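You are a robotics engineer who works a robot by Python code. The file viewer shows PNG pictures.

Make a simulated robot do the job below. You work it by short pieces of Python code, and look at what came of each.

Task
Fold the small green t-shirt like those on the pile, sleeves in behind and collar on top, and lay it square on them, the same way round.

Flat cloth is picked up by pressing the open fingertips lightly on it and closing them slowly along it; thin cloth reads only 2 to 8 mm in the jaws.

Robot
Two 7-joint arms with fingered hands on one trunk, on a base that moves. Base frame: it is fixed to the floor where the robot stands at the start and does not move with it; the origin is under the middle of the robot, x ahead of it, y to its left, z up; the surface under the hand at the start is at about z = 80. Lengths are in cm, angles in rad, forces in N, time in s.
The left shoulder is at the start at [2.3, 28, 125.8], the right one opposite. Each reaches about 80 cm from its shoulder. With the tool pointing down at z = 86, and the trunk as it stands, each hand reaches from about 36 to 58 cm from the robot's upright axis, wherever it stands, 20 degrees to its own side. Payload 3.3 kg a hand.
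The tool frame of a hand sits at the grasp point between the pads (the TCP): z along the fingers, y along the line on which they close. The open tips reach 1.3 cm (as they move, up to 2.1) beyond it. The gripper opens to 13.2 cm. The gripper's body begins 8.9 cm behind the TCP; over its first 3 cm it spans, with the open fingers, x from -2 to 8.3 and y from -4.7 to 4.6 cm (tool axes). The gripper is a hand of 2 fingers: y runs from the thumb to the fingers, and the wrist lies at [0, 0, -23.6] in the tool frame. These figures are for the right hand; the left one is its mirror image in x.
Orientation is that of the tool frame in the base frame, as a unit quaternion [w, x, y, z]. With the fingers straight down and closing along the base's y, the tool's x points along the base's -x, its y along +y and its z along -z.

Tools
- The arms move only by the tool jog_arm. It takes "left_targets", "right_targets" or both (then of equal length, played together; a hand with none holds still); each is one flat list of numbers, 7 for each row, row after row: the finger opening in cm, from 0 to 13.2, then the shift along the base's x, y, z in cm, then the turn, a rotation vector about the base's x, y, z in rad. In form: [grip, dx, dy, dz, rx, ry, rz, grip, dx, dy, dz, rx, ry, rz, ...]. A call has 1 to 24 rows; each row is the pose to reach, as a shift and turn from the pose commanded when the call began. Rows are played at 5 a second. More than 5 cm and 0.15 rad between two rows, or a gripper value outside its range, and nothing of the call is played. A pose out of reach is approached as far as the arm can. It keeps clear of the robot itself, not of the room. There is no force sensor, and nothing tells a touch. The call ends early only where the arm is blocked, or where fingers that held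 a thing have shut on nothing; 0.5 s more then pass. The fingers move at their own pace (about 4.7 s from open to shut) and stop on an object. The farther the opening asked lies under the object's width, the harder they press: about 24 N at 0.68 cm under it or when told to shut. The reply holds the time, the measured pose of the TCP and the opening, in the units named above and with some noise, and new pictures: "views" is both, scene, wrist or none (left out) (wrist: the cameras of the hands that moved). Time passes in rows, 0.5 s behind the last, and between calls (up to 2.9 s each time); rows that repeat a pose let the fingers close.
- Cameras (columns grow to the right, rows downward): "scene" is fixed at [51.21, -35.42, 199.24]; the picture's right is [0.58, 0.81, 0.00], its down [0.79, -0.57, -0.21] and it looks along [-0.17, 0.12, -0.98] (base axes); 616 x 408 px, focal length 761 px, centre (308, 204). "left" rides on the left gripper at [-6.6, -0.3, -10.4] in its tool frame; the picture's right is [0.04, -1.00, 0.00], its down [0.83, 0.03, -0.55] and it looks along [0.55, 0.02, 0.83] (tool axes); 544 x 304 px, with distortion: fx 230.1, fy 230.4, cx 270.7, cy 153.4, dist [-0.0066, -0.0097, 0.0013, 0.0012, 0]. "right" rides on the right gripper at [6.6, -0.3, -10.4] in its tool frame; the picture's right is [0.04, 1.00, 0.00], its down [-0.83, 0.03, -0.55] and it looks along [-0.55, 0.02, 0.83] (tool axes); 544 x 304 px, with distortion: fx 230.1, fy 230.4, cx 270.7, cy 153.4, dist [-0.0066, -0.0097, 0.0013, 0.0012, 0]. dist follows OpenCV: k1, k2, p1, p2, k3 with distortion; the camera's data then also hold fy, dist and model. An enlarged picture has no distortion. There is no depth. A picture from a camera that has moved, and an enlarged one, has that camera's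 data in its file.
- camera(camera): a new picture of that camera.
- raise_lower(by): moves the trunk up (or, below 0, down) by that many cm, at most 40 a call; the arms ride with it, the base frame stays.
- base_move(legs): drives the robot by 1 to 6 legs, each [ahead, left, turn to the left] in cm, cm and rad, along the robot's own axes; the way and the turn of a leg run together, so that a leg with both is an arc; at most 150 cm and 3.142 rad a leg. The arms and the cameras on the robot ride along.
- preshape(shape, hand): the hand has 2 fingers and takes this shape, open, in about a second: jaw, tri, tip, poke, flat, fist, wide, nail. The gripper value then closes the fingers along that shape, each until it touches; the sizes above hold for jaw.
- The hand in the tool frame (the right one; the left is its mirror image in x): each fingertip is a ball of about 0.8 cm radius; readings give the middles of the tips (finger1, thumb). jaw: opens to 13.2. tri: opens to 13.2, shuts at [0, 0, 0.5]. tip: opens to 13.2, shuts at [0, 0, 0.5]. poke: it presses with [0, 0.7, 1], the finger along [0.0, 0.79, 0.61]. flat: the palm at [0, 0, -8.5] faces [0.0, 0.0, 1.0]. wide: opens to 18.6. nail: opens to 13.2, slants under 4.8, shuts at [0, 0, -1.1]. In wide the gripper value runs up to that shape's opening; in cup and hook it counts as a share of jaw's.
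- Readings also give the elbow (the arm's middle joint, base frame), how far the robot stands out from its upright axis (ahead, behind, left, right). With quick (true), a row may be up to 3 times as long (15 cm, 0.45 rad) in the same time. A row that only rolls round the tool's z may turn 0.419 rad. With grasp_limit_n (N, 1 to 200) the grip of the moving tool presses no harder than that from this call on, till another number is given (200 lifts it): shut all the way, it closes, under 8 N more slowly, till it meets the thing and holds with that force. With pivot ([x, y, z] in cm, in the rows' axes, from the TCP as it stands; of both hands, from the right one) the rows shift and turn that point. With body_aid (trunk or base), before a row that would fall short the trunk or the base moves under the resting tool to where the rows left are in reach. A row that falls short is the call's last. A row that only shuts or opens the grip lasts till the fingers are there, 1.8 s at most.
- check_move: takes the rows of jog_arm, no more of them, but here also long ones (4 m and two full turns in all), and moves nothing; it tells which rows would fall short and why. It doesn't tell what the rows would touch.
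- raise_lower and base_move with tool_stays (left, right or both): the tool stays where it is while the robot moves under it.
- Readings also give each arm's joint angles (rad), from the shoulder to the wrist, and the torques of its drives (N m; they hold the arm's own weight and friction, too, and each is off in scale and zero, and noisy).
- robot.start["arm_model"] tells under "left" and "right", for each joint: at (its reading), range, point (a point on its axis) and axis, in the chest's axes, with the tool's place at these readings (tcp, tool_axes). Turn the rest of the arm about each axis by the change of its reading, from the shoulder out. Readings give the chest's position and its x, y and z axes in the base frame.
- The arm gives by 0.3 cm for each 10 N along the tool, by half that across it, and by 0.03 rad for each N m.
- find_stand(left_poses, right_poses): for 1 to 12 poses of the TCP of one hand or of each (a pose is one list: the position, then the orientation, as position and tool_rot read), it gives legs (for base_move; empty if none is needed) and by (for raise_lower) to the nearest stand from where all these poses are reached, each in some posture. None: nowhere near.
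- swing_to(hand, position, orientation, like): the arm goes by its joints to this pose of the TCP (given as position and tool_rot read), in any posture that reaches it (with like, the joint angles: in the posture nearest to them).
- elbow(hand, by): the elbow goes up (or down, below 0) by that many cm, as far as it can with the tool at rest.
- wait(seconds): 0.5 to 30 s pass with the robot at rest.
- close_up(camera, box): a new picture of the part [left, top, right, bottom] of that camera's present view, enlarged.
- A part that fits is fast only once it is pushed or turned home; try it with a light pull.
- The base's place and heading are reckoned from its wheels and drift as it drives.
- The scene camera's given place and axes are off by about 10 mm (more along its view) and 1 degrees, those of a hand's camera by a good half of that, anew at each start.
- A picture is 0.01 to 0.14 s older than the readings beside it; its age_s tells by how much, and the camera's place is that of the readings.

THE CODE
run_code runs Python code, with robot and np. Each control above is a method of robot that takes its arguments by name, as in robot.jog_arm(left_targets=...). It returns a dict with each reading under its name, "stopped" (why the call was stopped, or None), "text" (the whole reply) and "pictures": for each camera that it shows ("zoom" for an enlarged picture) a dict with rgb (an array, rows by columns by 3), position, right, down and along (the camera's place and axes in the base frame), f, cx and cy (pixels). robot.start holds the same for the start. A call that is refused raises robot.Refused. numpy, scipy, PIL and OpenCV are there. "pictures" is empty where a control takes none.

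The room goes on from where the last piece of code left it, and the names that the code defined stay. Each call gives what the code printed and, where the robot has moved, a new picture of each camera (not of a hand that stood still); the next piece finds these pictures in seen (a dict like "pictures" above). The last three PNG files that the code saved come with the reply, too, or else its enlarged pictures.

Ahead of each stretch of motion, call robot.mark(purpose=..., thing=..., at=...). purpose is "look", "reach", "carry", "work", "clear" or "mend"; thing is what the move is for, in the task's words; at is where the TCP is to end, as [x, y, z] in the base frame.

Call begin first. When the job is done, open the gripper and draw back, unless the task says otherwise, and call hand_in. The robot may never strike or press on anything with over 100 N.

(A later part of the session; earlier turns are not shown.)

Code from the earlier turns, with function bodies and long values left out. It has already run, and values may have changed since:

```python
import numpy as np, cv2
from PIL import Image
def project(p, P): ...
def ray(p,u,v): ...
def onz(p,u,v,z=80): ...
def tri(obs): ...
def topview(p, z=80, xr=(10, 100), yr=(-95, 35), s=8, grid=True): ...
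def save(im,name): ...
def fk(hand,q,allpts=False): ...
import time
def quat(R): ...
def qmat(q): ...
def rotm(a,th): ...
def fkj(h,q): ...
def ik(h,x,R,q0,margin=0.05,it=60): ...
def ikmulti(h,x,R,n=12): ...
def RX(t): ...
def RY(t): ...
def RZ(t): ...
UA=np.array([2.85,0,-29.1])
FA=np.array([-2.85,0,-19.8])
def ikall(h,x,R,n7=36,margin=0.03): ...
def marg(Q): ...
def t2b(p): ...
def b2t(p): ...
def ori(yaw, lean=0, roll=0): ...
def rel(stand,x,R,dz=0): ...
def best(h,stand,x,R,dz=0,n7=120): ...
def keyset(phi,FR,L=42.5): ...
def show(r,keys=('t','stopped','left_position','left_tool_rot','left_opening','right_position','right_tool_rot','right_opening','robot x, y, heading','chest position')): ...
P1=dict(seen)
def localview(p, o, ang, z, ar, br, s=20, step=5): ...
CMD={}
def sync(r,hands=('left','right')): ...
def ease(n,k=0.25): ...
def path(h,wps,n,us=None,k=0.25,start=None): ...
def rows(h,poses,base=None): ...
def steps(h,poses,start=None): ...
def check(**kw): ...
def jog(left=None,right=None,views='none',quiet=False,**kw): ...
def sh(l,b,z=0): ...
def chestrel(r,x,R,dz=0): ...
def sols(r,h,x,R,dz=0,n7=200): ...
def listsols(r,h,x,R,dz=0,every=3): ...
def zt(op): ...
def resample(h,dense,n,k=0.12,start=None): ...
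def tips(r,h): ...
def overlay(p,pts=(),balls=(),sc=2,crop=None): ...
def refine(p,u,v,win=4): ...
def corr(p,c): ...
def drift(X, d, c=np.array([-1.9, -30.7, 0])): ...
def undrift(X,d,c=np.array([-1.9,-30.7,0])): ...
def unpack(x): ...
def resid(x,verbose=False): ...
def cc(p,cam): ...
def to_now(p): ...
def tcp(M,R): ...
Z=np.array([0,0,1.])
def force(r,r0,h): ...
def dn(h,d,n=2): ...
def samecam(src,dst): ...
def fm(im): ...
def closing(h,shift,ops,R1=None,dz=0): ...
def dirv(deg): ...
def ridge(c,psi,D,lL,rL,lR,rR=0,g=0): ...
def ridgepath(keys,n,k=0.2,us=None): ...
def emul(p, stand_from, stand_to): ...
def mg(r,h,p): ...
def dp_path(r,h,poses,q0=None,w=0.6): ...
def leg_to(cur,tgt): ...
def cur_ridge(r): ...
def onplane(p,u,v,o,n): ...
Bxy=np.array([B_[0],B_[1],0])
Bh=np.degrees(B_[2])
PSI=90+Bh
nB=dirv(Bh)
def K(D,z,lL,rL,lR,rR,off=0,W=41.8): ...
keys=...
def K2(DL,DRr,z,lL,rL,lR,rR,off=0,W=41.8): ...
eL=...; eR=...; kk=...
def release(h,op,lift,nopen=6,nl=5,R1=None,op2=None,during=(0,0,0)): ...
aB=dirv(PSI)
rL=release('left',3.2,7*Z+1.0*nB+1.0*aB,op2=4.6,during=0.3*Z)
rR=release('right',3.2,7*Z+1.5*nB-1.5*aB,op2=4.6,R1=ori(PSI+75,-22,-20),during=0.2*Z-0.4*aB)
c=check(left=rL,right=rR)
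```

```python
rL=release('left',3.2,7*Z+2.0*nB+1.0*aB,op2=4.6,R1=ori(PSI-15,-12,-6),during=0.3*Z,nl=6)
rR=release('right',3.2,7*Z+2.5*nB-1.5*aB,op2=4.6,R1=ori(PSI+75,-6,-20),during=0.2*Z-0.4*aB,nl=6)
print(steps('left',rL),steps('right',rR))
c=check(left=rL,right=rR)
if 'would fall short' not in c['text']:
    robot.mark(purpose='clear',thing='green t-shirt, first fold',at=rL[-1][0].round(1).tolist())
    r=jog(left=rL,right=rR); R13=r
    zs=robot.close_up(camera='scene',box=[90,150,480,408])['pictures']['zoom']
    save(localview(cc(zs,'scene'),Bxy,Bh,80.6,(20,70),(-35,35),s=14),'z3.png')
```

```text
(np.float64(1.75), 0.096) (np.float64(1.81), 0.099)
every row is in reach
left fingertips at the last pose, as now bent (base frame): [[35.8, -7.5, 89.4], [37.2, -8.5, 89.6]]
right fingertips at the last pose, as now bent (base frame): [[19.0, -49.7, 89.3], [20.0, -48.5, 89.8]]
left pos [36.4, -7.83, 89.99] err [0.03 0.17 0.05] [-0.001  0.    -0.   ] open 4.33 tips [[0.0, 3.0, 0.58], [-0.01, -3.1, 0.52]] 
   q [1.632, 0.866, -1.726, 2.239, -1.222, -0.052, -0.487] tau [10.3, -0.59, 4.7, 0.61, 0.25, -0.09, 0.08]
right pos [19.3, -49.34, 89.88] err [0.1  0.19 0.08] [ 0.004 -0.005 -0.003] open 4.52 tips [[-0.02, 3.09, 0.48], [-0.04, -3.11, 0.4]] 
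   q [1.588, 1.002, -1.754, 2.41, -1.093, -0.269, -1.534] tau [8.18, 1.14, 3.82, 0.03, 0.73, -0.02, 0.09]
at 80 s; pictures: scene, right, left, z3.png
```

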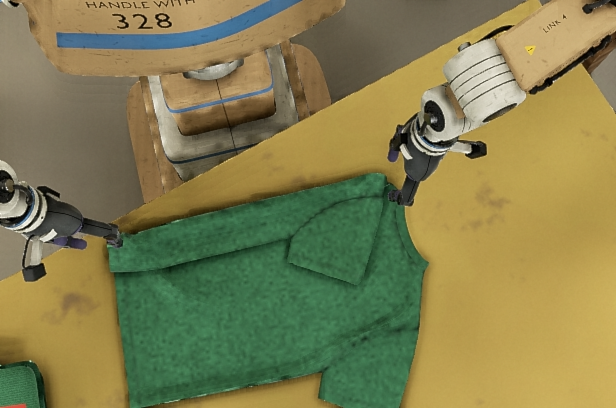

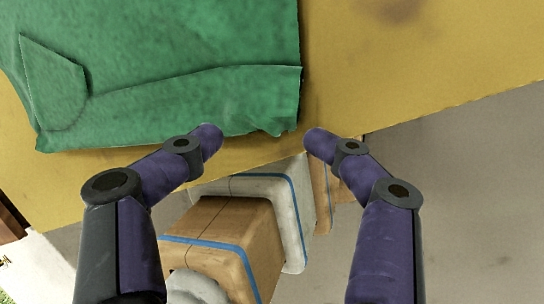

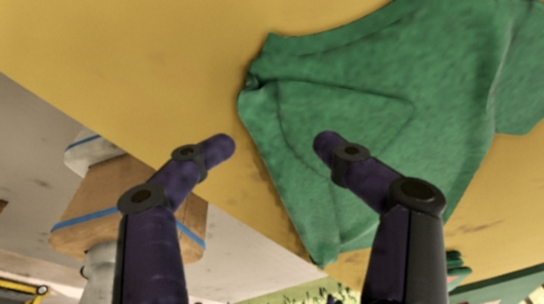

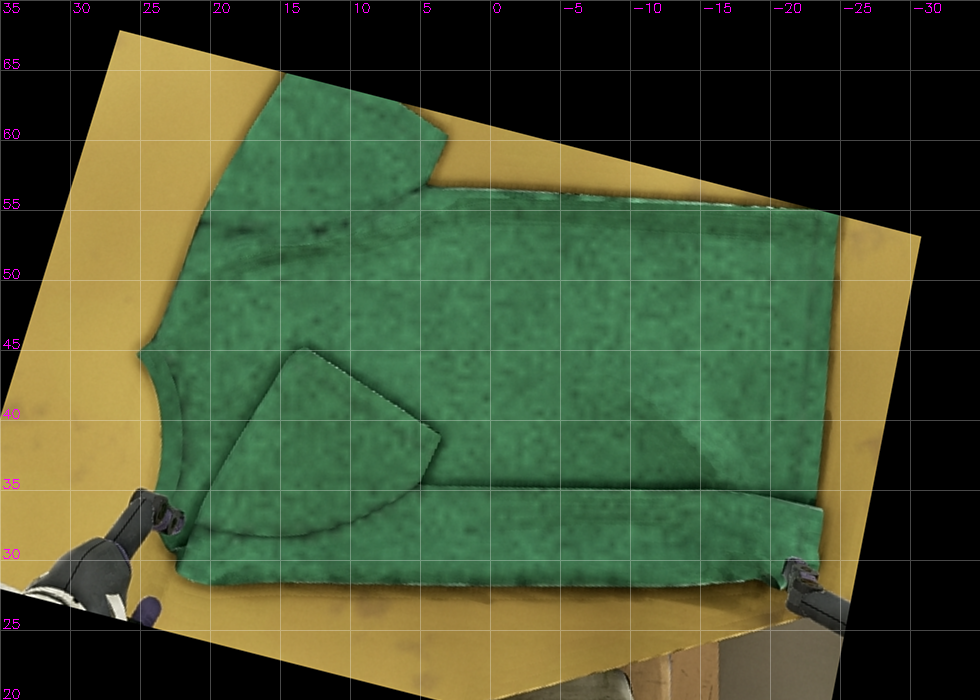

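```python
def Bp(D,off,z): return Bxy+nB*D+aB*off+Z*z
RL=ori(Bh-30,40,0); RR=ori(PSI-2,15,1.2)
e1=dirv(Bh-30); e2=dirv(Bh-120)
ML=Bp(65.2,14.5,80.8)+1.15*e2; MR=Bp(53.85,-22.3,80.8)
hL=[tcp(ML,RL)+6*Z-1.5*e1,RL,3.8]; hR=[tcp(MR,RR)+6*Z-1.0*nB,RR,3.8]
pL=path('left',[hL],20,k=0.2); pR=path('right',[hR],20,k=0.2)
print(steps('left',pL),steps('right',pR))
c=check(left=pL+[[tcp(ML,RL),RL,3.8]],right=pR+[[tcp(MR,RR),RR,3.8]])
print(mg(R13,'left',[tcp(ML,RL),RL]),mg(R13,'right',[tcp(MR,RR),RR]))
if 'would fall short' not in c['text']:
    robot.mark(purpose='reach',thing='green t-shirt, second sleeve and hem corner',at=tcp(ML,RL).round(1).tolist())
    r=jog(left=pL,right=pR); R14=r
```

```text
(np.float64(2.04), 0.121) (np.float64(1.4), 0.086)
every row is in reach
left fingertips at the last pose, as now bent (base frame): [[66.6, -26.0, 80.7], [61.8, -29.8, 80.8]]
right fingertips at the last pose, as now bent (base frame): [[38.4, -56.0, 80.9], [44.1, -58.5, 80.8]]
0.42 0.28
left pos [63.12, -26.47, 87.13] err [ 0.03  0.13 -0.05] [0.001 0.005 0.   ] open 3.69 tips [[0.08, 2.74, 0.61], [0.01, -2.84, 0.46]] 
   q [1.543, 0.325, -2.073, 1.096, -0.424, -0.047, -2.786] tau [16.66, 0.25, 4.29, -1.22, 0.87, -0.15, 0.01]
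right pos [40.27, -57.03, 87.28] err [ 0.1   0.17 -0.  ] [-0.002 -0.003  0.004] open 3.91 tips [[-0.07, 2.78, 0.49], [-0.03, -2.82, 0.5]] 
   q [1.56, 0.133, -2.005, 0.48, -1.213, 0.613, -1.086] tau [14.68, 1.35, 1.98, -2.49, 0.17, 0.14, 0.07]
at 86 s; pictures: scene, right, left
```

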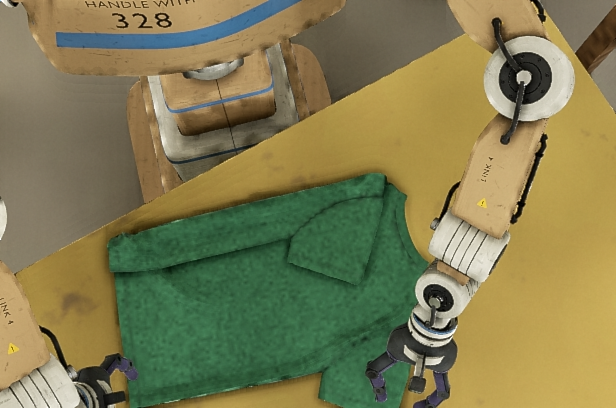

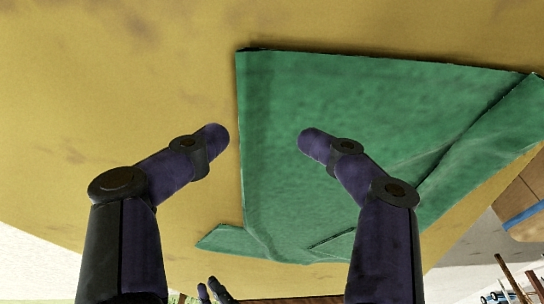

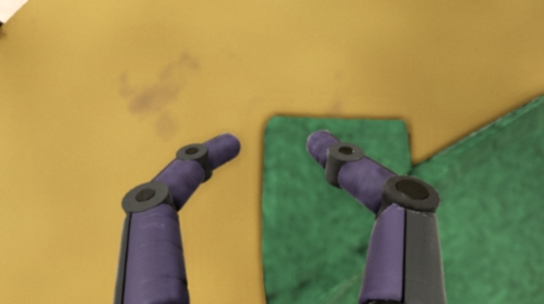

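```python
P14=dict(seen)
def toB(X): X=np.array(X)-Bxy; return np.array([X@nB,X@aB,X[2]]).round(2)
L=cc(P14['left'],'left'); Rr=cc(P14['right'],'right')
for nm,p,uv in [('tip',L,(270,115)),('top edge1',L,(262,150)),('top edge2',L,(264,280)),('low',L,(403,119)),('armpit',L,(411,166)),('hem corner',Rr,(236,51)),('seam',Rr,(243,200)),('hem',Rr,(400,59)),('armpit',Rr,(244,227)),('flap corner',Rr,(531,73))]:
    print(nm,toB(onz(p,*uv,80.6)))
S=cc(P14['scene'],'scene')
print('scene tips',[np.round(project(S,t),1) for t in tips(R14,'left')+tips(R14,'right')])
save(np.hstack([localview(L,Bxy,Bh,80.6,(50,75),(-2,26),s=20),localview(Rr,Bxy,Bh,80.6,(35,60),(-30,-2),s=20)]),'z3.png')
save(overlay(S,balls=tips(R14,'left')+tips(R14,'right'),sc=3,crop=(80,300,480,408)),'oS.png')
```

```text
tip [66.67 12.73 80.6 ]
top edge1 [64.42 14.9  80.6 ]
top edge2 [55.38 20.15 80.6 ]
low [60.43  3.24 80.6 ]
armpit [56.8   4.99 80.6 ]
hem corner [ 54.75 -24.39  80.6 ]
seam [55.82 -4.69 80.6 ]
hem [ 43.41 -23.96  80.6 ]
armpit [56.33  3.73 80.6 ]
flap corner [ 33.02 -23.17  80.6 ]
scene tips [array([418.3, 404.9]), array([381. , 393.9]), array([134. , 373.1]), array([140.6, 412.2])]
at 86 s; pictures: z3.png, oS.png
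```

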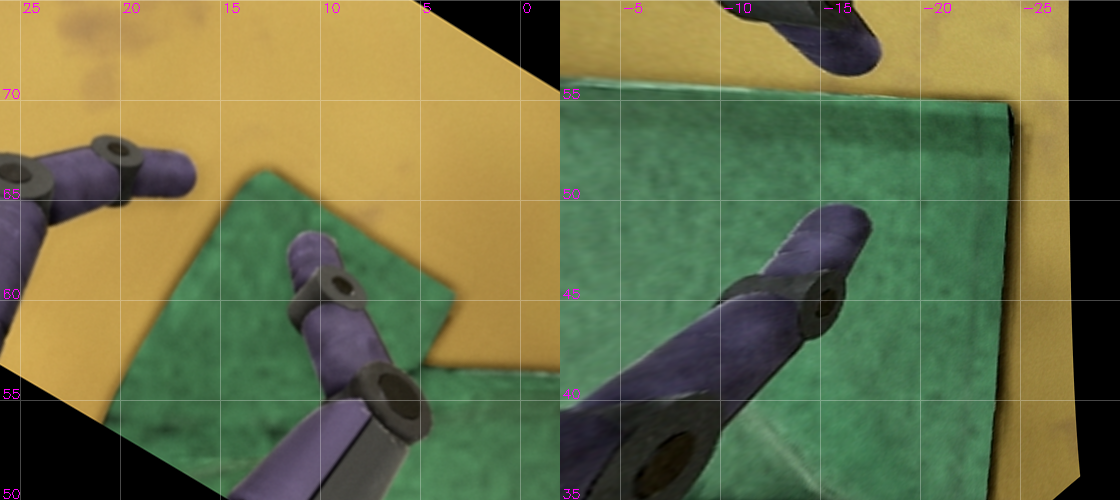

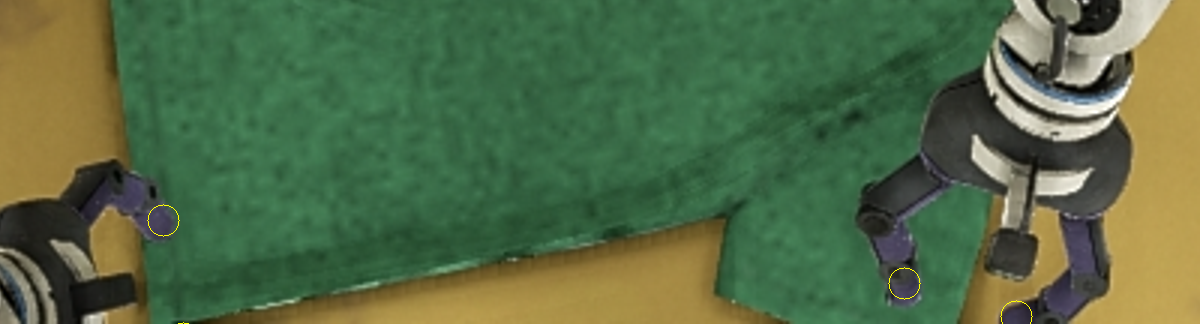

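```python
ML=Bp(65.0,14.45,80.8)+1.15*e2; MR=Bp(53.7,-22.3,80.78)
RL=ori(Bh-30,40,-1.2)
gL=[tcp(ML,RL),RL,3.8]; gR=[tcp(MR,RR),RR,3.8]
pL=path('left',[[gL[0]+1.5*Z,RL,3.8],gL],8,k=0.4); pR=path('right',[[gR[0]+1.5*Z,RR,3.8],gR],8,k=0.4)
print(np.round([gL[0]+RL@np.array([0,y,.5]) for y in (2.8,-2.8)],2),np.round([gR[0]+RR@np.array([0,y,.5]) for y in (2.8,-2.8)],2))
c=check(left=pL,right=pR)
if 'would fall short' not in c['text']:
    r=jog(left=pL,right=pR); R15=r
    for h in ('left','right'): print(h,force(R15,R14,h))
```

```text
[[ 66.2  -26.25  80.74]
 [ 61.83 -29.75  80.86]] [[ 38.43 -56.27  80.84]
 [ 43.57 -58.5   80.72]]
every row is in reach
left fingertips at the last pose, as now bent (base frame): [[66.2, -26.2, 80.6], [61.9, -29.5, 80.8]]
right fingertips at the last pose, as now bent (base frame): [[38.6, -56.1, 80.8], [43.7, -58.3, 80.7]]
left pos [64.01, -27.57, 81.41] err [0.19 0.17 0.23] [-0.002 -0.006 -0.002] open 3.76 tips [[-0.02, 2.7, 0.41], [0.01, -2.84, 0.46]] 
   q [1.368, 0.185, -2.103, 0.759, -0.309, 0.08, -2.84] tau [12.09, -0.6, 1.95, -0.7, -0.03, 0.37, 0.1]
right pos [41.08, -57.29, 81.57] err [0.12 0.22 0.31] [-0.003 -0.009  0.005] open 3.99 tips [[0.02, 2.82, 0.53], [-0.02, -2.7, 0.43]] 
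   q [1.435, 0.033, -2.398, 0.337, -0.819, 0.904, -0.812] tau [10.94, 1.79, -0.02, -2.89, -0.2, -0.6, 0.15]
left (array([-1.5,  2.8,  9.2]), array([-4.57, -0.85, -2.34,  0.52, -0.9 ,  0.52,  0.09]))
right (array([-0.1,  2.4,  6.8]), array([-3.74,  0.44, -2.  , -0.4 , -0.37, -0.74,  0.08]))
at 88 s; pictures: scene, right, left
```

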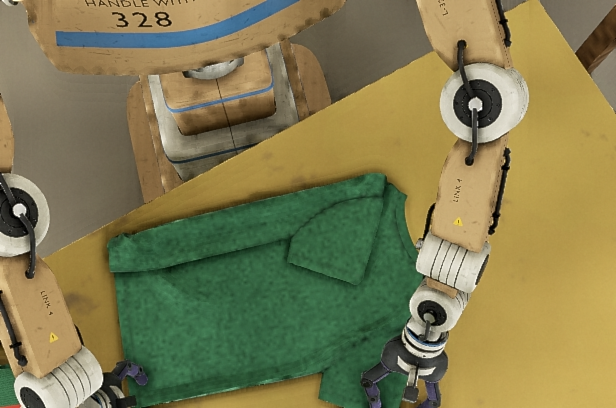

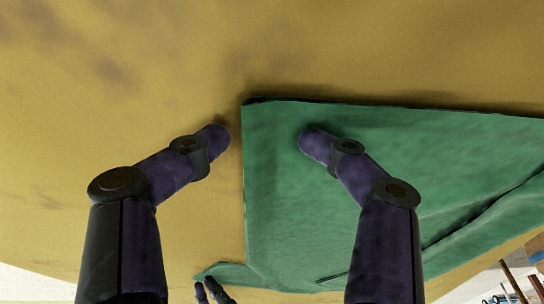

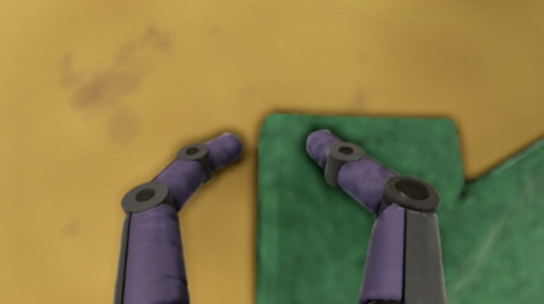

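```python
ops=[3.4,3.0,2.6,2.2,1.8,1.4,0,0,0,0]
robot.mark(purpose='reach',thing='green t-shirt, pinch second sleeve and hem corner',at=(CMD['left'][0]+1.6*e2).round(1).tolist())
r=jog(left=closing('left',1.6*e2,ops,dz=0.03),right=closing('right',-1.6*dirv(Bh-2),ops,dz=0.05)); R16=r
z=robot.close_up(camera='right',box=[170,70,370,182])['pictures']['zoom']
z=robot.close_up(camera='left',box=[170,70,370,202])['pictures']['zoom']
```

```text
left pos [62.7, -28.58, 81.29] err [0.13 0.16 0.08] [-0.003  0.001 -0.003] open 0.95 tips [[-0.04, 0.71, 0.16], [-0.02, -0.84, 0.24]] 
   q [1.386, 0.192, -2.094, 0.84, -0.325, 0.021, -2.817] tau [15.1, -0.47, 2.97, -0.59, 0.51, 0.15, 0.02]
right pos [39.62, -56.68, 81.39] err [0.13 0.19 0.08] [-0.002 -0.006  0.003] open 1.06 tips [[0.06, 0.73, 0.18], [0.0, -0.85, 0.22]] 
   q [1.428, 0.082, -2.044, 0.358, -1.112, 0.628, -1.101] tau [12.91, 0.7, 1.06, -2.12, -0.28, 0.26, 0.13]
at 90 s; pictures: scene, right, left, 100_zoom.png, 101_zoom.png
```

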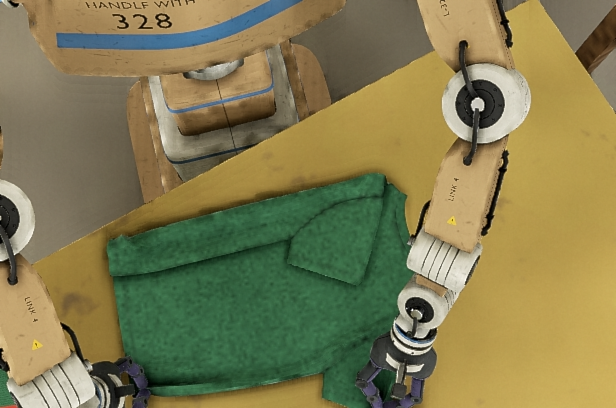

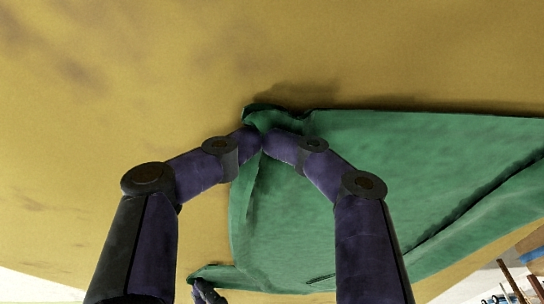

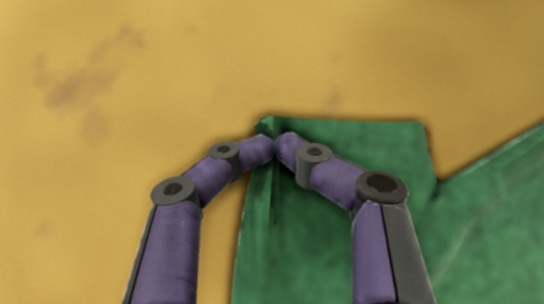

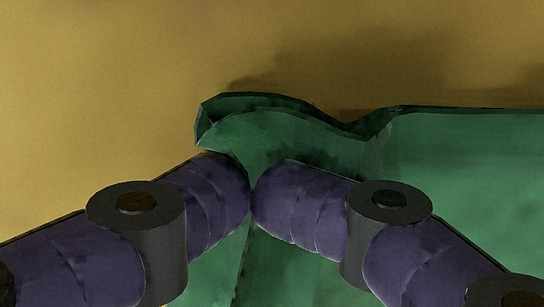

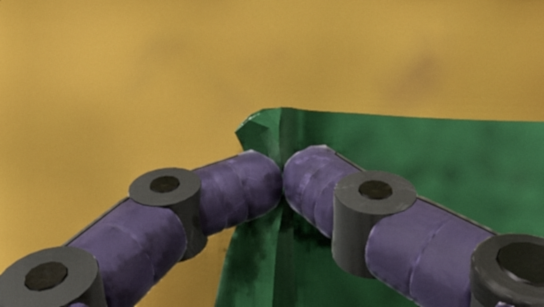

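```python
mL=CMD['left'][0]+0.5*CMD['left'][1][:,2]; mR=CMD['right'][0]+0.5*CMD['right'][1][:,2]; print(toB(mL),toB(mR))
def arc(m0,m1,H,th):
    w=(1-np.cos(th))/2; return m0+(m1-m0)*w+Z*H*np.sin(th)
fL=Bp(33.9,12.8,82.9); fR=Bp(43.6,-22.1,82.4)
def fold2(th,yawE=-5,leanE=30):
    w=th/np.pi
    RLk=ori(Bh-30+(30+yawE)*w,40+(leanE-40)*w+10*np.sin(th),-1.2*(1-w)); RRk=ori(PSI-2,15,1.2-24*w)
    return [tcp(arc(mL,fL,11,th),RLk),RLk,0],[tcp(arc(mR,fR,4.3,th),RRk),RRk,0]
W=[fold2(t) for t in np.pi*ease(20,0.2)]
print([round(np.linalg.norm(a[0]-b[0]),1) for a,b in W])
c=check(left=[w[0] for w in W],right=[w[1] for w in W])
if 'would fall short' not in c['text']:
    W=[fold2(t) for t in 0.3*np.pi*ease(8,0.35)]
    robot.mark(purpose='work',thing='green t-shirt, fold the second sleeve in behind',at=fL.round(1).tolist())
    r=jog(left=[w[0] for w in W],right=[w[1] for w in W]); R17=r
```

```text
[63.63 12.07 80.83] [ 52.1  -22.24  80.83]
[np.float64(36.4), np.float64(36.4), np.float64(36.3), np.float64(36.2), np.float64(36.1), np.float64(35.9), np.float64(35.8), np.float64(35.6), np.float64(35.5), np.float64(35.5), np.float64(35.6), np.float64(35.7), np.float64(35.8), np.float64(36.0), np.float64(36.2), np.float64(36.3), np.float64(36.4), np.float64(36.4), np.float64(36.4), np.float64(36.4)]
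every row is in reach
left fingertips at the last pose, as now bent (base frame): [[35.6, -16.6, 83.1], [34.9, -18.0, 83.0]]
right fingertips at the last pose, as now bent (base frame): [[31.0, -53.1, 82.4], [32.4, -53.7, 83.0]]
left pos [56.89, -26.23, 90.47] err [ 0.02  0.14 -0.04] [-0.     0.002 -0.006] open 0.95 tips [[-0.04, 0.71, 0.16], [-0.02, -0.84, 0.24]] 
   q [1.609, 0.464, -2.005, 1.611, -0.501, -0.494, -2.557] tau [14.58, 0.02, 5.27, -0.31, 0.83, -0.26, -0.01]
right pos [37.85, -55.97, 85.11] err [ 0.04  0.21 -0.  ] [ 0.003 -0.002 -0.003] open 0.72 tips [[0.04, 0.7, 0.31], [0.02, -0.88, 0.25]] 
   q [1.408, 0.485, -1.518, 1.126, -1.225, 0.016, -0.934] tau [13.32, 1.11, 3.94, 0.38, 0.6, 0.14, 0.1]
at 92 s; pictures: scene, right, left
```

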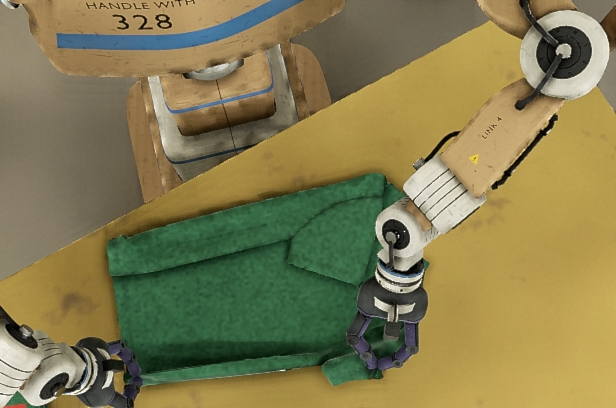

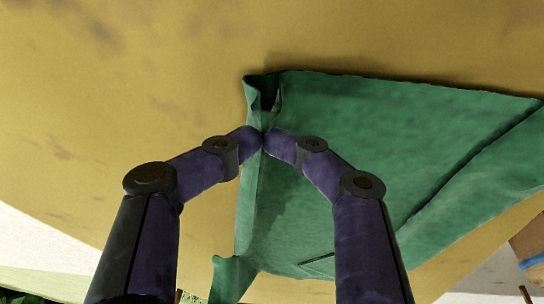

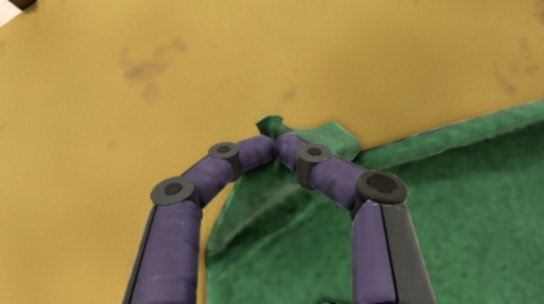

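```python
W=[fold2(t) for t in np.pi*(0.3+0.7*ease(18,0.25))]
r=jog(left=[w[0] for w in W],right=[w[1] for w in W]); R18=r
zs=robot.close_up(camera='scene',box=[90,150,480,408])['pictures']['zoom']
save(localview(cc(zs,'scene'),Bxy,Bh,81,(20,60),(-32,32),s=16),'z3.png')
```

```text
left pos [35.19, -17.23, 83.3] err [ 0.06  0.14 -0.03] [-0.005  0.001 -0.003] open 0.95 tips [[-0.04, 0.71, 0.16], [-0.02, -0.84, 0.24]] 
   q [1.693, -0.068, -2.304, 2.211, -1.204, -0.78, -0.934] tau [11.02, 1.12, 3.03, 0.8, -0.34, -0.39, 0.01]
right pos [31.47, -53.46, 82.83] err [ 0.02  0.1  -0.02] [-0.001  0.003 -0.002] open 0.72 tips [[0.04, 0.7, 0.31], [0.02, -0.88, 0.25]] 
   q [1.176, 0.813, -1.485, 1.885, -0.967, -0.51, -0.752] tau [9.81, 3.49, 4.55, 2.06, 1.04, -0.12, 0.12]
at 96 s; pictures: scene, right, left, z3.png
```

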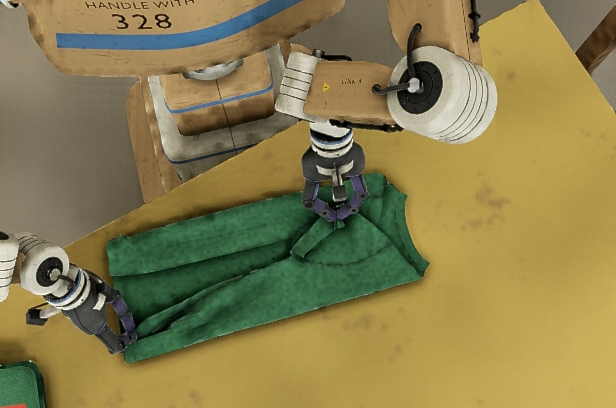

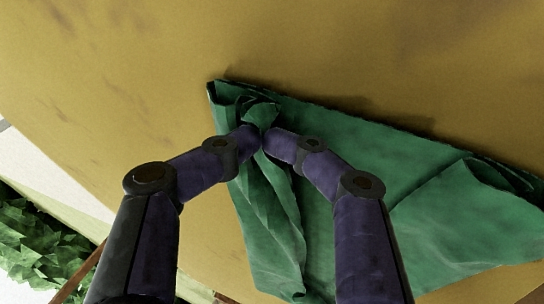

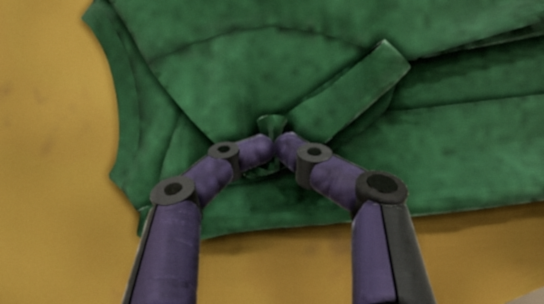

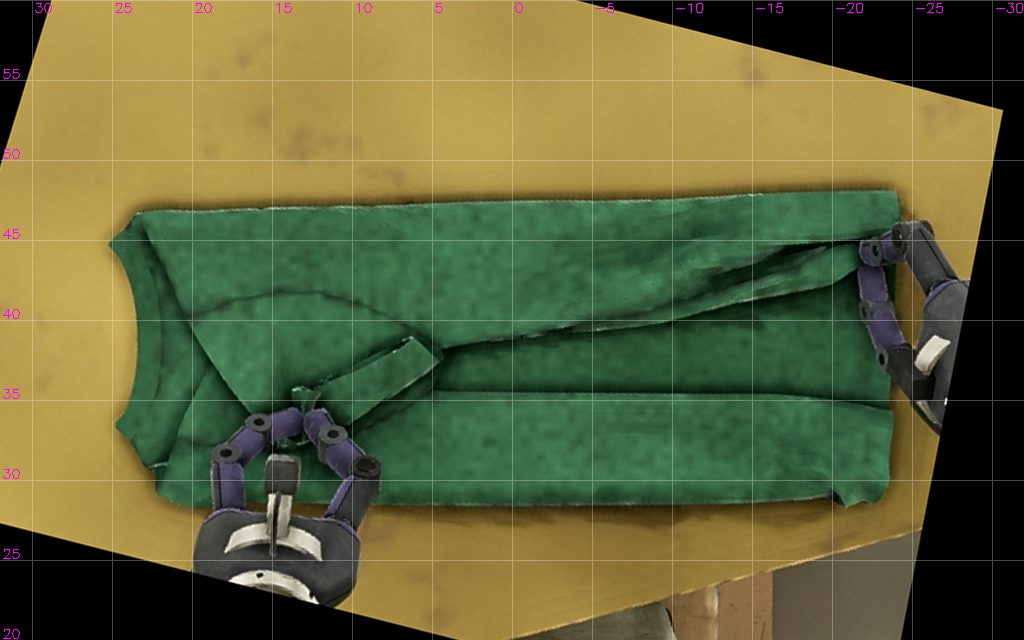

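```python
def WL(D,off,z,yaw,lean): R=ori(Bh+yaw,lean); return [tcp(Bp(D,off,z),R),R,0]
def WR(D,off,z,roll): R=ori(PSI-2,15,roll); return [tcp(Bp(D,off,z),R),R,0]
us=[0.25,0.5,0.75,1]
pL=path('left',[WL(38.3,12.7,88.6,-15,42),WL(44.3,12.6,90.8,-25,52),WL(40.3,12.6,88.6,-30,52),WL(36.6,12.6,83.4,-30,45)],22,us=us,k=0.15)
pR=path('right',[WR(44.2,-22.1,84.6,-23),WR(44.6,-22.1,85.4,-23),WR(43.2,-22.1,84.6,-25),WR(41.6,-22.1,82.5,-26)],22,us=us,k=0.15)
print(steps('left',pL)); c=check(left=pL,right=pR)
if 'would fall short' not in c['text']:
    robot.mark(purpose='work',thing='green t-shirt, set the second fold to the width of the pile',at=pL[-1][0].round(1).tolist())
    r=jog(left=pL,right=pR); R19=r
    zs=robot.close_up(camera='scene',box=[90,150,480,408])['pictures']['zoom']
    save(localview(cc(zs,'scene'),Bxy,Bh,81,(20,60),(-32,32),s=16),'z3.png')
```

```text
(np.float64(1.75), 0.058)
left hand would fall short: row 16, 17 (row 16: joint 3, 7 at its end (1 is at the shoulder); short by 0.8 cm and 0.017 rad; another posture of the arm reaches the last pose; with body_aid the robot looks for a place from which the rows are in reach)
left fingertips at the last pose, as now bent (base frame): [[38.2, -17.8, 83.6], [37.1, -18.8, 83.5]]
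right fingertips at the last pose, as now bent (base frame): [[29.2, -52.4, 82.4], [30.5, -52.9, 83.1]]
at 96 s; pictures: scene
```

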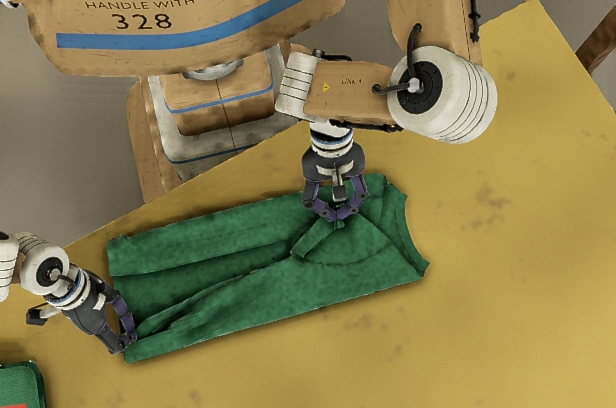

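```python
for yw,ln in ((-22,46),(-15,42),(-8,36)):
    pL=path('left',[WL(38.3,12.7,88.6,(yw-5)/2,(ln+30)/2),WL(44.3,12.6,90.8,yw,ln),WL(40.3,12.6,88.6,yw,ln),WL(36.6,12.6,83.4,yw,ln-4)],22,us=us,k=0.15)
    c=check(left=pL,right=pR)
    if 'would fall short' not in c['text']:
        print(yw,ln)
        robot.mark(purpose='work',thing='green t-shirt, set the second fold to the width of the pile',at=pL[-1][0].round(1).tolist())
        r=jog(left=pL,right=pR); R19=r
        zs=robot.close_up(camera='scene',box=[90,150,480,408])['pictures']['zoom']
        save(localview(cc(zs,'scene'),Bxy,Bh,81,(20,60),(-32,32),s=16),'z3.png')
        break
```

```text
every row is in reach
left fingertips at the last pose, as now bent (base frame): [[38.1, -17.8, 83.6], [37.2, -18.9, 83.5]]
right fingertips at the last pose, as now bent (base frame): [[29.2, -52.4, 82.4], [30.5, -52.9, 83.1]]
-22 46
left pos [37.57, -18.23, 83.75] err [ 0.02  0.19 -0.02] [-0.003  0.003  0.001] open 0.95 tips [[-0.04, 0.71, 0.16], [0.05, -0.81, 0.23]] 
   q [1.452, 0.482, -2.218, 2.25, -0.517, -1.189, -2.286] tau [10.91, -0.05, 3.56, 2.25, 0.48, -0.38, -0.01]
right pos [29.56, -52.63, 82.94] err [-0.    0.19  0.01] [-0.001  0.004 -0.001] open 0.72 tips [[0.04, 0.7, 0.31], [0.02, -0.88, 0.25]] 
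   q [1.122, 0.867, -1.489, 2.018, -0.915, -0.63, -0.749] tau [8.88, 3.11, 4.12, 1.88, 1.14, -0.15, 0.1]
at 101 s; pictures: scene, right, left, z3.png
```

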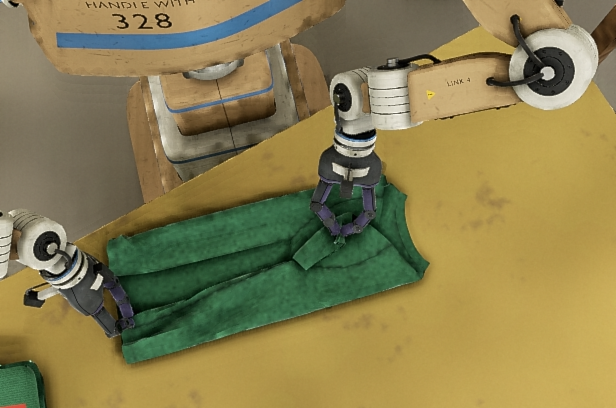

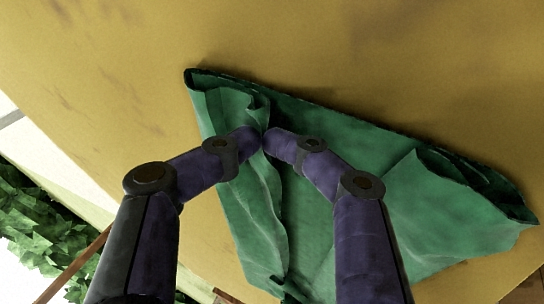

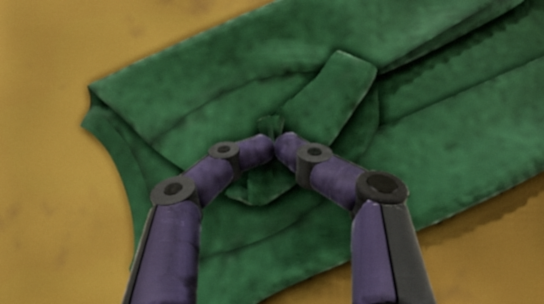

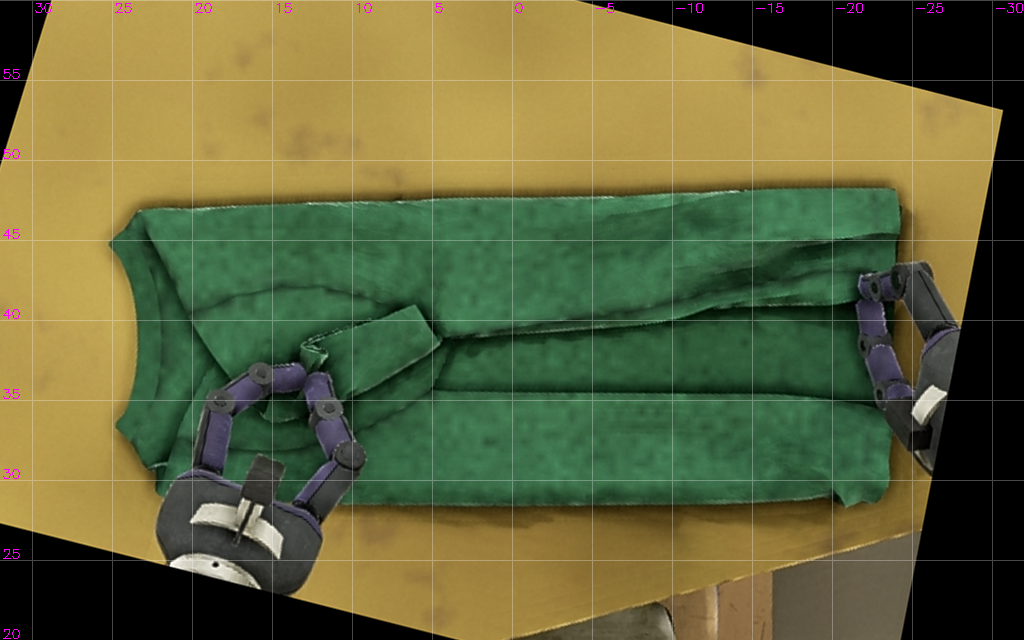

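```python
a=path('left',[WL(33.7,12.4,83.2,-22,36)],4,k=0.3); b=path('right',[WR(40.2,-22.1,82.5,-26)],4,k=0.3)
sv={h:CMD[h] for h in CMD}; CMD['left']=a[-1]; CMD['right']=b[-1]
rL=release('left',3.2,7*Z+1.0*nB,op2=4.6,R1=ori(Bh-22,12),during=0.2*Z-0.5*nB,nl=6)
rR=release('right',3.2,7*Z-1.0*nB,op2=4.6,R1=ori(PSI-2,15,-5),during=0.5*Z-0.5*nB,nl=6)
CMD.update(sv); rL=a+rL; rR=b+rR
print(steps('left',rL),steps('right',rR)); c=check(left=rL,right=rR)
if 'would fall short' not in c['text']:
    robot.mark(purpose='clear',thing='green t-shirt, second fold',at=rL[-1][0].round(1).tolist())
    r=jog(left=rL,right=rR); R20=r
    zs=robot.close_up(camera='scene',box=[90,150,480,408])['pictures']['zoom']
    save(localview(cc(zs,'scene'),Bxy,Bh,81,(20,60),(-32,32),s=16),'z3.png')
```

```text
(np.float64(1.68), 0.1) (np.float64(1.68), 0.087)
every row is in reach
left fingertips at the last pose, as now bent (base frame): [[35.8, -17.1, 90.6], [34.7, -18.3, 90.5]]
right fingertips at the last pose, as now bent (base frame): [[26.3, -51.2, 90.1], [27.8, -51.9, 90.2]]
left pos [35.31, -17.54, 90.77] err [ 0.04  0.22 -0.03] [0.001 0.004 0.001] open 4.45 tips [[0.03, 3.12, 0.68], [0.03, -3.1, 0.46]] 
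   q [1.815, 0.305, -1.897, 2.155, -1.211, -0.166, -1.703] tau [11.77, 0.78, 4.61, -0.43, 0.06, -0.13, 0.0]
right pos [26.91, -51.6, 90.44] err [0.05 0.17 0.01] [ 0.005 -0.003  0.004] open 4.52 tips [[-0.02, 3.1, 0.49], [0.0, -3.09, 0.5]] 
   q [1.522, 0.785, -1.552, 1.939, -1.281, -0.033, -0.414] tau [10.46, 1.2, 4.34, 0.07, 0.73, -0.01, 0.1]
at 106 s; pictures: scene, right, left, z3.png
```

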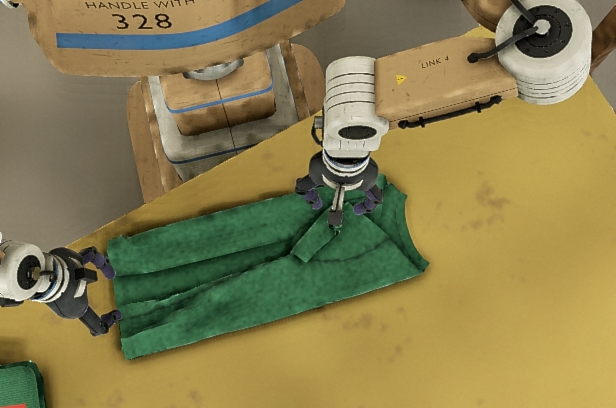

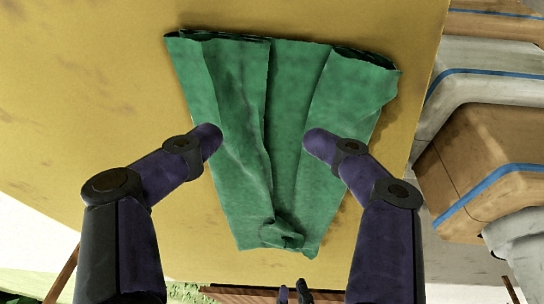

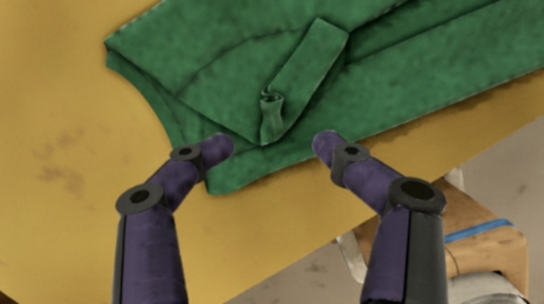

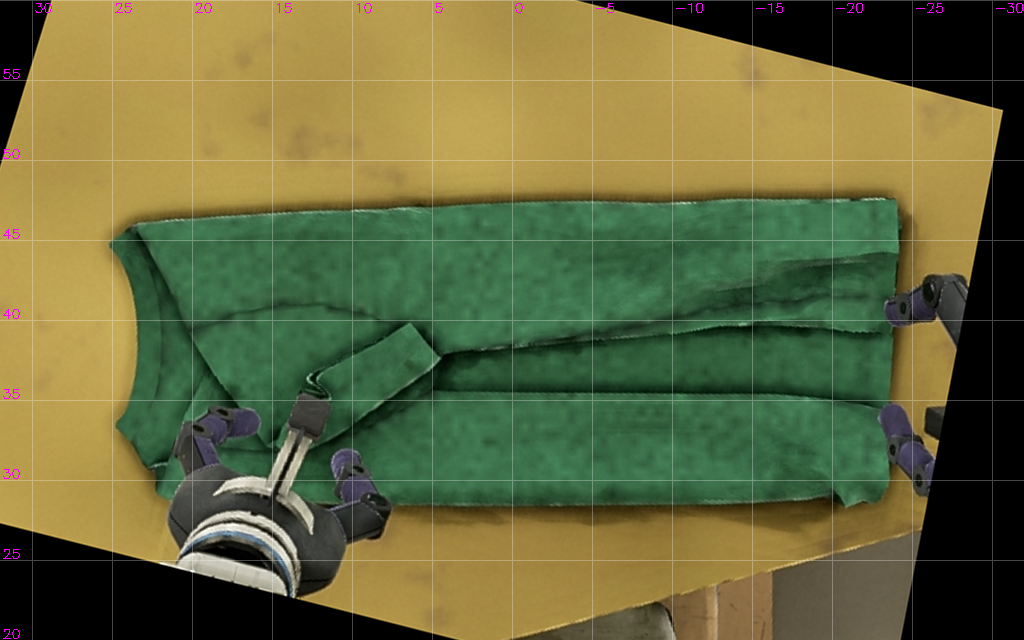

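```python
P20=dict(seen)
p=cc(P1['right'],'right')
print('leg foot',b2t(onz(p,207,96,0)).round(0),b2t(onz(p,161,121,0)).round(0),'table corner',b2t(onz(p,141,186,80)).round(0))
S=cc(P20['scene'],'scene')
for uv in [(128,90),(142,195),(160,202),(331,100),(305,45)]:
    for zz in (20,30): print(uv,zz,toB(onz(S,*uv,zz))[:2],end=' ')
    print()
print('chest front',[toB(onz(S,*uv,zz))[:2] for uv in [(60,72),(200,68),(340,15)] for zz in (105,115)])
def armpts(h,Q,x,R):
    # points and radii along the arm, chest axes
    sg=1 if h=='left' else -1; S=np.array([1.85,28*sg,-0.1])
    R3=RY(-Q[:,0])@RX(sg*Q[:,1])@RZ(sg*Q[:,2]); E=S+R3@UA; R4=R3@RY(-Q[:,3]); W5=E+R4@FA
    W6=np.tile(x-23.6*R[:,2],(len(Q),1)); one=np.ones((len(Q),1))
    pts=[S+(E-S)*.5,S+(E-S)*.75,E,E+(W5-E)*.33,E+(W5-E)*.66,W5,W6,one*(x-17.5*R[:,2]),one*(x-11.5*R[:,2]),one*(x-11*R[:,2]-sg*6.6*R[:,0])]
    return np.stack(pts,1),np.array([5.5,5.5,6.5,5,5,5.5,5.5,4.2,4.3,2.5])
def bodyclear(P,rad):
    d=np.maximum(np.abs(P-np.array([0,0,-4]))-np.array([11,19,14]),0); a=np.linalg.norm(d,axis=-1)-2-rad
    b=np.hypot(P[...,0],P[...,1])-11-rad
    return np.minimum(a,b)[:,2:].min(1)
def pair(xl,Rl,xr,Rr,n7=90,full=False):
    Ql=ikall('left',xl,Rl,n7); 
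    if not len(Ql): return (-1,)*3
    Qr=ikall('right',xr,Rr,n7)
    if not len(Qr): return (-1,)*3
    Pl,rad=armpts('left',Ql,xl,Rl); Pr,_=armpts('right',Qr,xr,Rr)
    ml=np.minimum(np.minimum(marg(Ql),Ql[:,3]-0.25),bodyclear(Pl,rad)/10); mr=np.minimum(np.minimum(marg(Qr),Qr[:,3]-0.25),bodyclear(Pr,rad)/10)
    d=(np.linalg.norm(Pl[:,None,:,None]-Pr[None,:,None,:],axis=-1)-rad[:,None]-rad[None,:]).min((2,3))
    sc=np.minimum(np.minimum(ml[:,None],mr[None,:]),d/12); i,j=np.unravel_index(sc.argmax(),sc.shape)
    return sc[i,j],Ql[i],Qr[j]
def twoh(beta,x,y,z,ln,lf,rho,W=13.4,dz=-4,camn=0,camf=0):
    # beta>0: the strip's normal points to the robot's right (right hand far); rho>0: fingers point to the strip's right
    n=dirv(-beta); c=np.array([x-0.3,y,z-125.9-dz])
    def O(hand,lean,outward):  # camera toward +n if outward
        flip=(hand=='left')!=outward
        return ori(-beta+180,-lean,rho) if flip else ori(-beta,lean,-rho)
    hn,hf=('left','right') if beta>0 else ('right','left')
    Rn=O(hn,ln,bool(camn)); Rf=O(hf,lf,not camf)
    pn=tcp(c-n*W/2,Rn); pf=tcp(c+n*W/2,Rf)
    return (pn,Rn,pf,Rf) if beta>0 else (pf,Rf,pn,Rn)
t0=time.time()
for beta in (30,45,60):
  for ln,lf in ((15,-5),(30,10)):
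    print('beta',beta,'leans',ln,lf,' y from 15 to -15')
    for x in range(55,25,-5):
        print(x,' '.join('%3d'%max(-1,100*pair(*twoh(beta,x,y,81,ln,lf,0))[0]) for y in range(15,-20,-5)))
print(time.time()-t0)
```

```text
leg foot [  26. -119.    0.] [  27. -150.    0.] table corner [  20. -109.   80.]
(128, 90) 20 [-21.18 -23.46] (128, 90) 30 [-16.91 -22.06] 
(142, 195) 20 [  6.03 -25.58] (142, 195) 30 [  8.79 -24.06] 
(160, 202) 20 [  8.81 -21.72] (160, 202) 30 [ 11.41 -20.42] 
(331, 100) 20 [-6.15 24.99] (331, 100) 30 [-2.72 23.7 ] 
(305, 45) 20 [-21.99  22.35] (305, 45) 30 [-17.67  21.21] 
chest front [array([ 10.41, -19.76]), array([ 15.17, -17.49]), array([14.42, -1.69]), array([18.75, -1.33]), array([11.62, 18.29]), array([16.26, 16.55])]
beta 30 leans 15 -5  y from 15 to -15
55  -1  -1  -1  -1  -1  -1  -1
50  -1  -1  -1  -1  -1  -1  -1
45  -1  -1  -1  -1  -1  11  -1
40  -1  -1  -1   3  17  12  -1
35  -1  -1  -1  17  19   8  -1
30  -1  -1   0   0   0  -1  -1
beta 30 leans 30 10  y from 15 to -15
55  -1  -1  -1  -1  -1  -1  -1
50  -1  -1  -1  -1  -1  20  12
45  -1  -1  -1   3  18  29  16
40  -1  -1  -1  10  24  22  15
35  -1  -1  -1   2   2   2   2
30  -1  -1  -1  -1  -1  -1  -1
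beta 45 leans 15 -5  y from 15 to -15
55  -1  -1  -1  -1  -1  -1  -1
50  -1  -1  -1  -1  -1  -1  -1
45  -1  -1  -1  -1  13  20  -1
40  -1  -1  -1  13  31  22   5
35  -1  -1   8  29  32  18   5
30  -1  -1  20  20  20  13  -1
beta 45 leans 30 10  y from 15 to -15
55  -1  -1  -1  -1  -1  -1  -1
50  -1  -1  -1  -1  -1  20  23
45  -1  -1  -1   6  19  28  28
40  -1  -1  -1  12  24  35  29
35  -1  -1  -1  15  29  31  25
30  -1  -1  -1  -1  -1  -1  -1
beta 60 leans 15 -5  y from 15 to -15
55  -1  -1  -1  -1  -1  -1  -1
50  -1  -1  -1  -1  -1   9  -1
45  -1  -1  -1  13  22  24  -1
40  -1  -1   6  26  42  29  11
35  -1  -1  21  36  42  29  14
30  -1   9  26  40  38  24  11
beta 60 leans 30 10  y from 15 to -15
55  -1  -1  -1  -1  -1  -1  -1
50  -1  -1  -1  -1   4  25  26
45  -1  -1  -1   8  19  29  34
40  -1  -1  -1  13  24  36  36
35  -1  -1   3  15  28  35  36
30  -1  -1  -1  16  20  20  20
0.5064516067504883
at 106 s; pictures: none, as the robot has not moved
```

```python
def two_world(c,nd,ln,lf,rho,W,far='right',camn=0,camf=0):
    # c centre of the two pinches; nd heading (deg) of the strip's normal, away from the table edge; rho>0: fingers toward the strip's right
    n=dirv(nd); c=np.array(c,float)
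    def O(hand,lean,outward):
        flip=(hand=='left')!=outward
        return ori(nd+180,-lean,rho) if flip else ori(nd,lean,-rho)
    hf=far; hn='left' if far=='right' else 'right'
    Rn=O(hn,ln,bool(camn)); Rf=O(hf,lf,not camf)
    return {hn:[tcp(c-n*W/2,Rn),Rn],hf:[tcp(c+n*W/2,Rf),Rf]}
def score(st,T,dz=-4):
    xl,Rl=rel(st,*T['left'],dz); xr,Rr=rel(st,*T['right'],dz); return pair(xl,Rl,xr,Rr)
ndS=Bh+6.7   # strip normal in the table frame
def Bt(D,off,z): return b2t(Bp(D,off,z))
PC=b2t([32.3,-81.6,0]); pu=dirv(-117+6.7); print(PC,ndS)
KEY={'hem':(Bt(38,-22,81),ndS,0),'hem_up':(Bt(38,-14,92),ndS,0),'hem_end':(Bt(37.6,19.5,83.5),ndS,0),'hem_end_r':(Bt(37.6,19.5,83.5),ndS,20),
     'fold':(Bt(37.8,1.5,81),ndS,0),'fold_up':(Bt(37.8,8,112),ndS,20),'top':(PC+14*pu+112*Z,-20.3,25),'mid':(PC+0*pu+100*Z,-20.3,25),'end':(PC-10*pu+89*Z,-20.3,25)}
for far,hds in (('right',(10,20,30)),('left',(-40,-50))):
 for hd in hds:
  for ln,lf in ((15,-5),(25,10),(35,20),(45,32)):
    out=[]
    for k,(c,nd,rho) in KEY.items():
        T=two_world(c,nd,ln,lf,rho,13.2,far); b=[]
        for by in np.arange(-105,15,2.5):
            if abs(by-c[1])>45: continue
            b.append((score((1.5,by,hd),T)[0],by))
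        b=np.array(b); ok=b[b[:,0]>0.12,1]
        out.append('%s %.2f%s'%(k,b[:,0].max(),'[%d,%d]'%(ok.min(),ok.max()) if len(ok) else ''))
    print(far,hd,(ln,lf),' | '.join(out))
```

```text
[ 41.59974413 -77.27426019   0.        ] -14.671325758379709
right 10 (15, -5) hem 0.11 | hem_up 0.17[-47,-45] | hem_end 0.14[-7,-7] | hem_end_r 0.10 | fold 0.21[-27,-25] | fold_up -1.00 | top -1.00 | mid -1.00 | end 0.06
right 10 (25, 10) hem -0.20 | hem_up -0.24 | hem_end 0.23[-12,-7] | hem_end_r 0.18[2,5] | fold 0.18[-30,-25] | fold_up 0.10 | top 0.09 | mid 0.09 | end 0.08
right 10 (35, 20) hem -0.34 | hem_up -0.38 | hem_end 0.22[-15,-5] | hem_end_r 0.18[0,7] | fold 0.09 | fold_up 0.07 | top 0.03 | mid 0.12[-62,-62] | end 0.13[-52,-50]
right 10 (45, 32) hem -0.16 | hem_up -0.75 | hem_end 0.19[-17,-12] | hem_end_r 0.15[-10,5] | fold 0.04 | fold_up -0.36 | top -0.39 | mid 0.13[-62,-62] | end 0.11
right 20 (15, -5) hem 0.29[-60,-55] | hem_up 0.30[-55,-45] | hem_end 0.23[-17,-12] | hem_end_r 0.09 | fold 0.26[-37,-30] | fold_up -1.00 | top -1.00 | mid 0.03 | end -0.14
right 20 (25, 10) hem 0.06 | hem_up 0.16[-52,-52] | hem_end 0.29[-20,-10] | hem_end_r 0.18[-5,0] | fold 0.29[-37,-27] | fold_up 0.11 | top 0.10 | mid 0.10 | end 0.12
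right 20 (35, 20) hem -0.01 | hem_up -0.27 | hem_end 0.30[-20,-5] | hem_end_r 0.19[-5,2] | fold 0.19[-37,-32] | fold_up 0.13[-15,-12] | top 0.14[-82,-82] | mid 0.14[-70,-70] | end 0.12[-57,-57]
right 20 (45, 32) hem -0.04 | hem_up -0.58 | hem_end 0.23[-22,-10] | hem_end_r 0.14[-2,2] | fold 0.20[-40,-35] | fold_up -0.07 | top -0.16 | mid 0.14[-70,-70] | end 0.11
right 30 (15, -5) hem 0.36[-67,-55] | hem_up 0.37[-60,-47] | hem_end 0.29[-25,-17] | hem_end_r 0.12 | fold 0.35[-45,-32] | fold_up -1.00 | top -1.00 | mid 0.06 | end -0.18
right 30 (25, 10) hem 0.25[-65,-60] | hem_up 0.31[-57,-50] | hem_end 0.35[-27,-12] | hem_end_r 0.19[-17,-5] | fold 0.34[-45,-30] | fold_up 0.11 | top 0.09 | mid 0.10 | end 0.10
right 30 (35, 20) hem 0.11 | hem_up 0.13[-55,-52] | hem_end 0.30[-27,-7] | hem_end_r 0.17[-12,-2] | fold 0.26[-45,-30] | fold_up 0.15[-20,-15] | top 0.13[-90,-87] | mid 0.16[-75,-70] | end 0.11
right 30 (45, 32) hem 0.11 | hem_up -0.23 | hem_end 0.23[-27,-10] | hem_end_r 0.13[-7,-7] | fold 0.20[-45,-32] | fold_up 0.14[-20,-20] | top 0.10 | mid 0.14[-70,-70] | end 0.08
left -40 (15, -5) hem 0.20[-30,-27] | hem_up 0.18[-22,-17] | hem_end 0.04 | hem_end_r -1.00 | fold 0.14[-5,-2] | fold_up -1.00 | top -1.00 | mid -1.00 | end -1.00
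left -40 (25, 10) hem 0.21[-30,-25] | hem_up 0.22[-20,-15] | hem_end 0.15[12,12] | hem_end_r -0.03 | fold 0.22[-7,0] | fold_up 0.15[12,12] | top 0.15[-55,-55] | mid 0.07 | end 0.13[-35,-35]
left -40 (35, 20) hem 0.16[-25,-22] | hem_up 0.14[-17,-17] | hem_end 0.27[7,12] | hem_end_r 0.12 | fold 0.29[-7,2] | fold_up 0.24[7,12] | top 0.19[-57,-55] | mid 0.14[-40,-40] | end 0.27[-40,-32]
left -40 (45, 32) hem 0.18[-22,-20] | hem_up 0.13[-12,-12] | hem_end 0.34[7,12] | hem_end_r 0.25[10,12] | fold 0.35[-5,2] | fold_up 0.20[12,12] | top 0.12[-55,-55] | mid 0.16[-40,-37] | end 0.39[-45,-30]
left -50 (15, -5) hem 0.23[-25,-20] | hem_up 0.22[-17,-12] | hem_end -1.00 | hem_end_r -1.00 | fold 0.14[2,2] | fold_up -1.00 | top -1.00 | mid -1.00 | end -1.00
left -50 (25, 10) hem 0.30[-27,-15] | hem_up 0.29[-17,-10] | hem_end -1.00 | hem_end_r -1.00 | fold 0.28[-2,7] | fold_up -1.00 | top 0.10 | mid 0.11 | end -1.00
left -50 (35, 20) hem 0.24[-25,-15] | hem_up 0.27[-17,-10] | hem_end 0.16[12,12] | hem_end_r -0.00 | fold 0.33[-7,7] | fold_up 0.13[12,12] | top 0.21[-55,-47] | mid 0.23[-42,-32] | end 0.19[-30,-25]
left -50 (45, 32) hem 0.27[-25,-15] | hem_up 0.16[-15,-5] | hem_end 0.27[10,12] | hem_end_r 0.12[12,12] | fold 0.38[-5,10] | fold_up 0.20[12,12] | top 0.27[-55,-47] | mid 0.36[-50,-32] | end 0.34[-37,-25]
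at 106 s; pictures: none, as the robot has not moved
```

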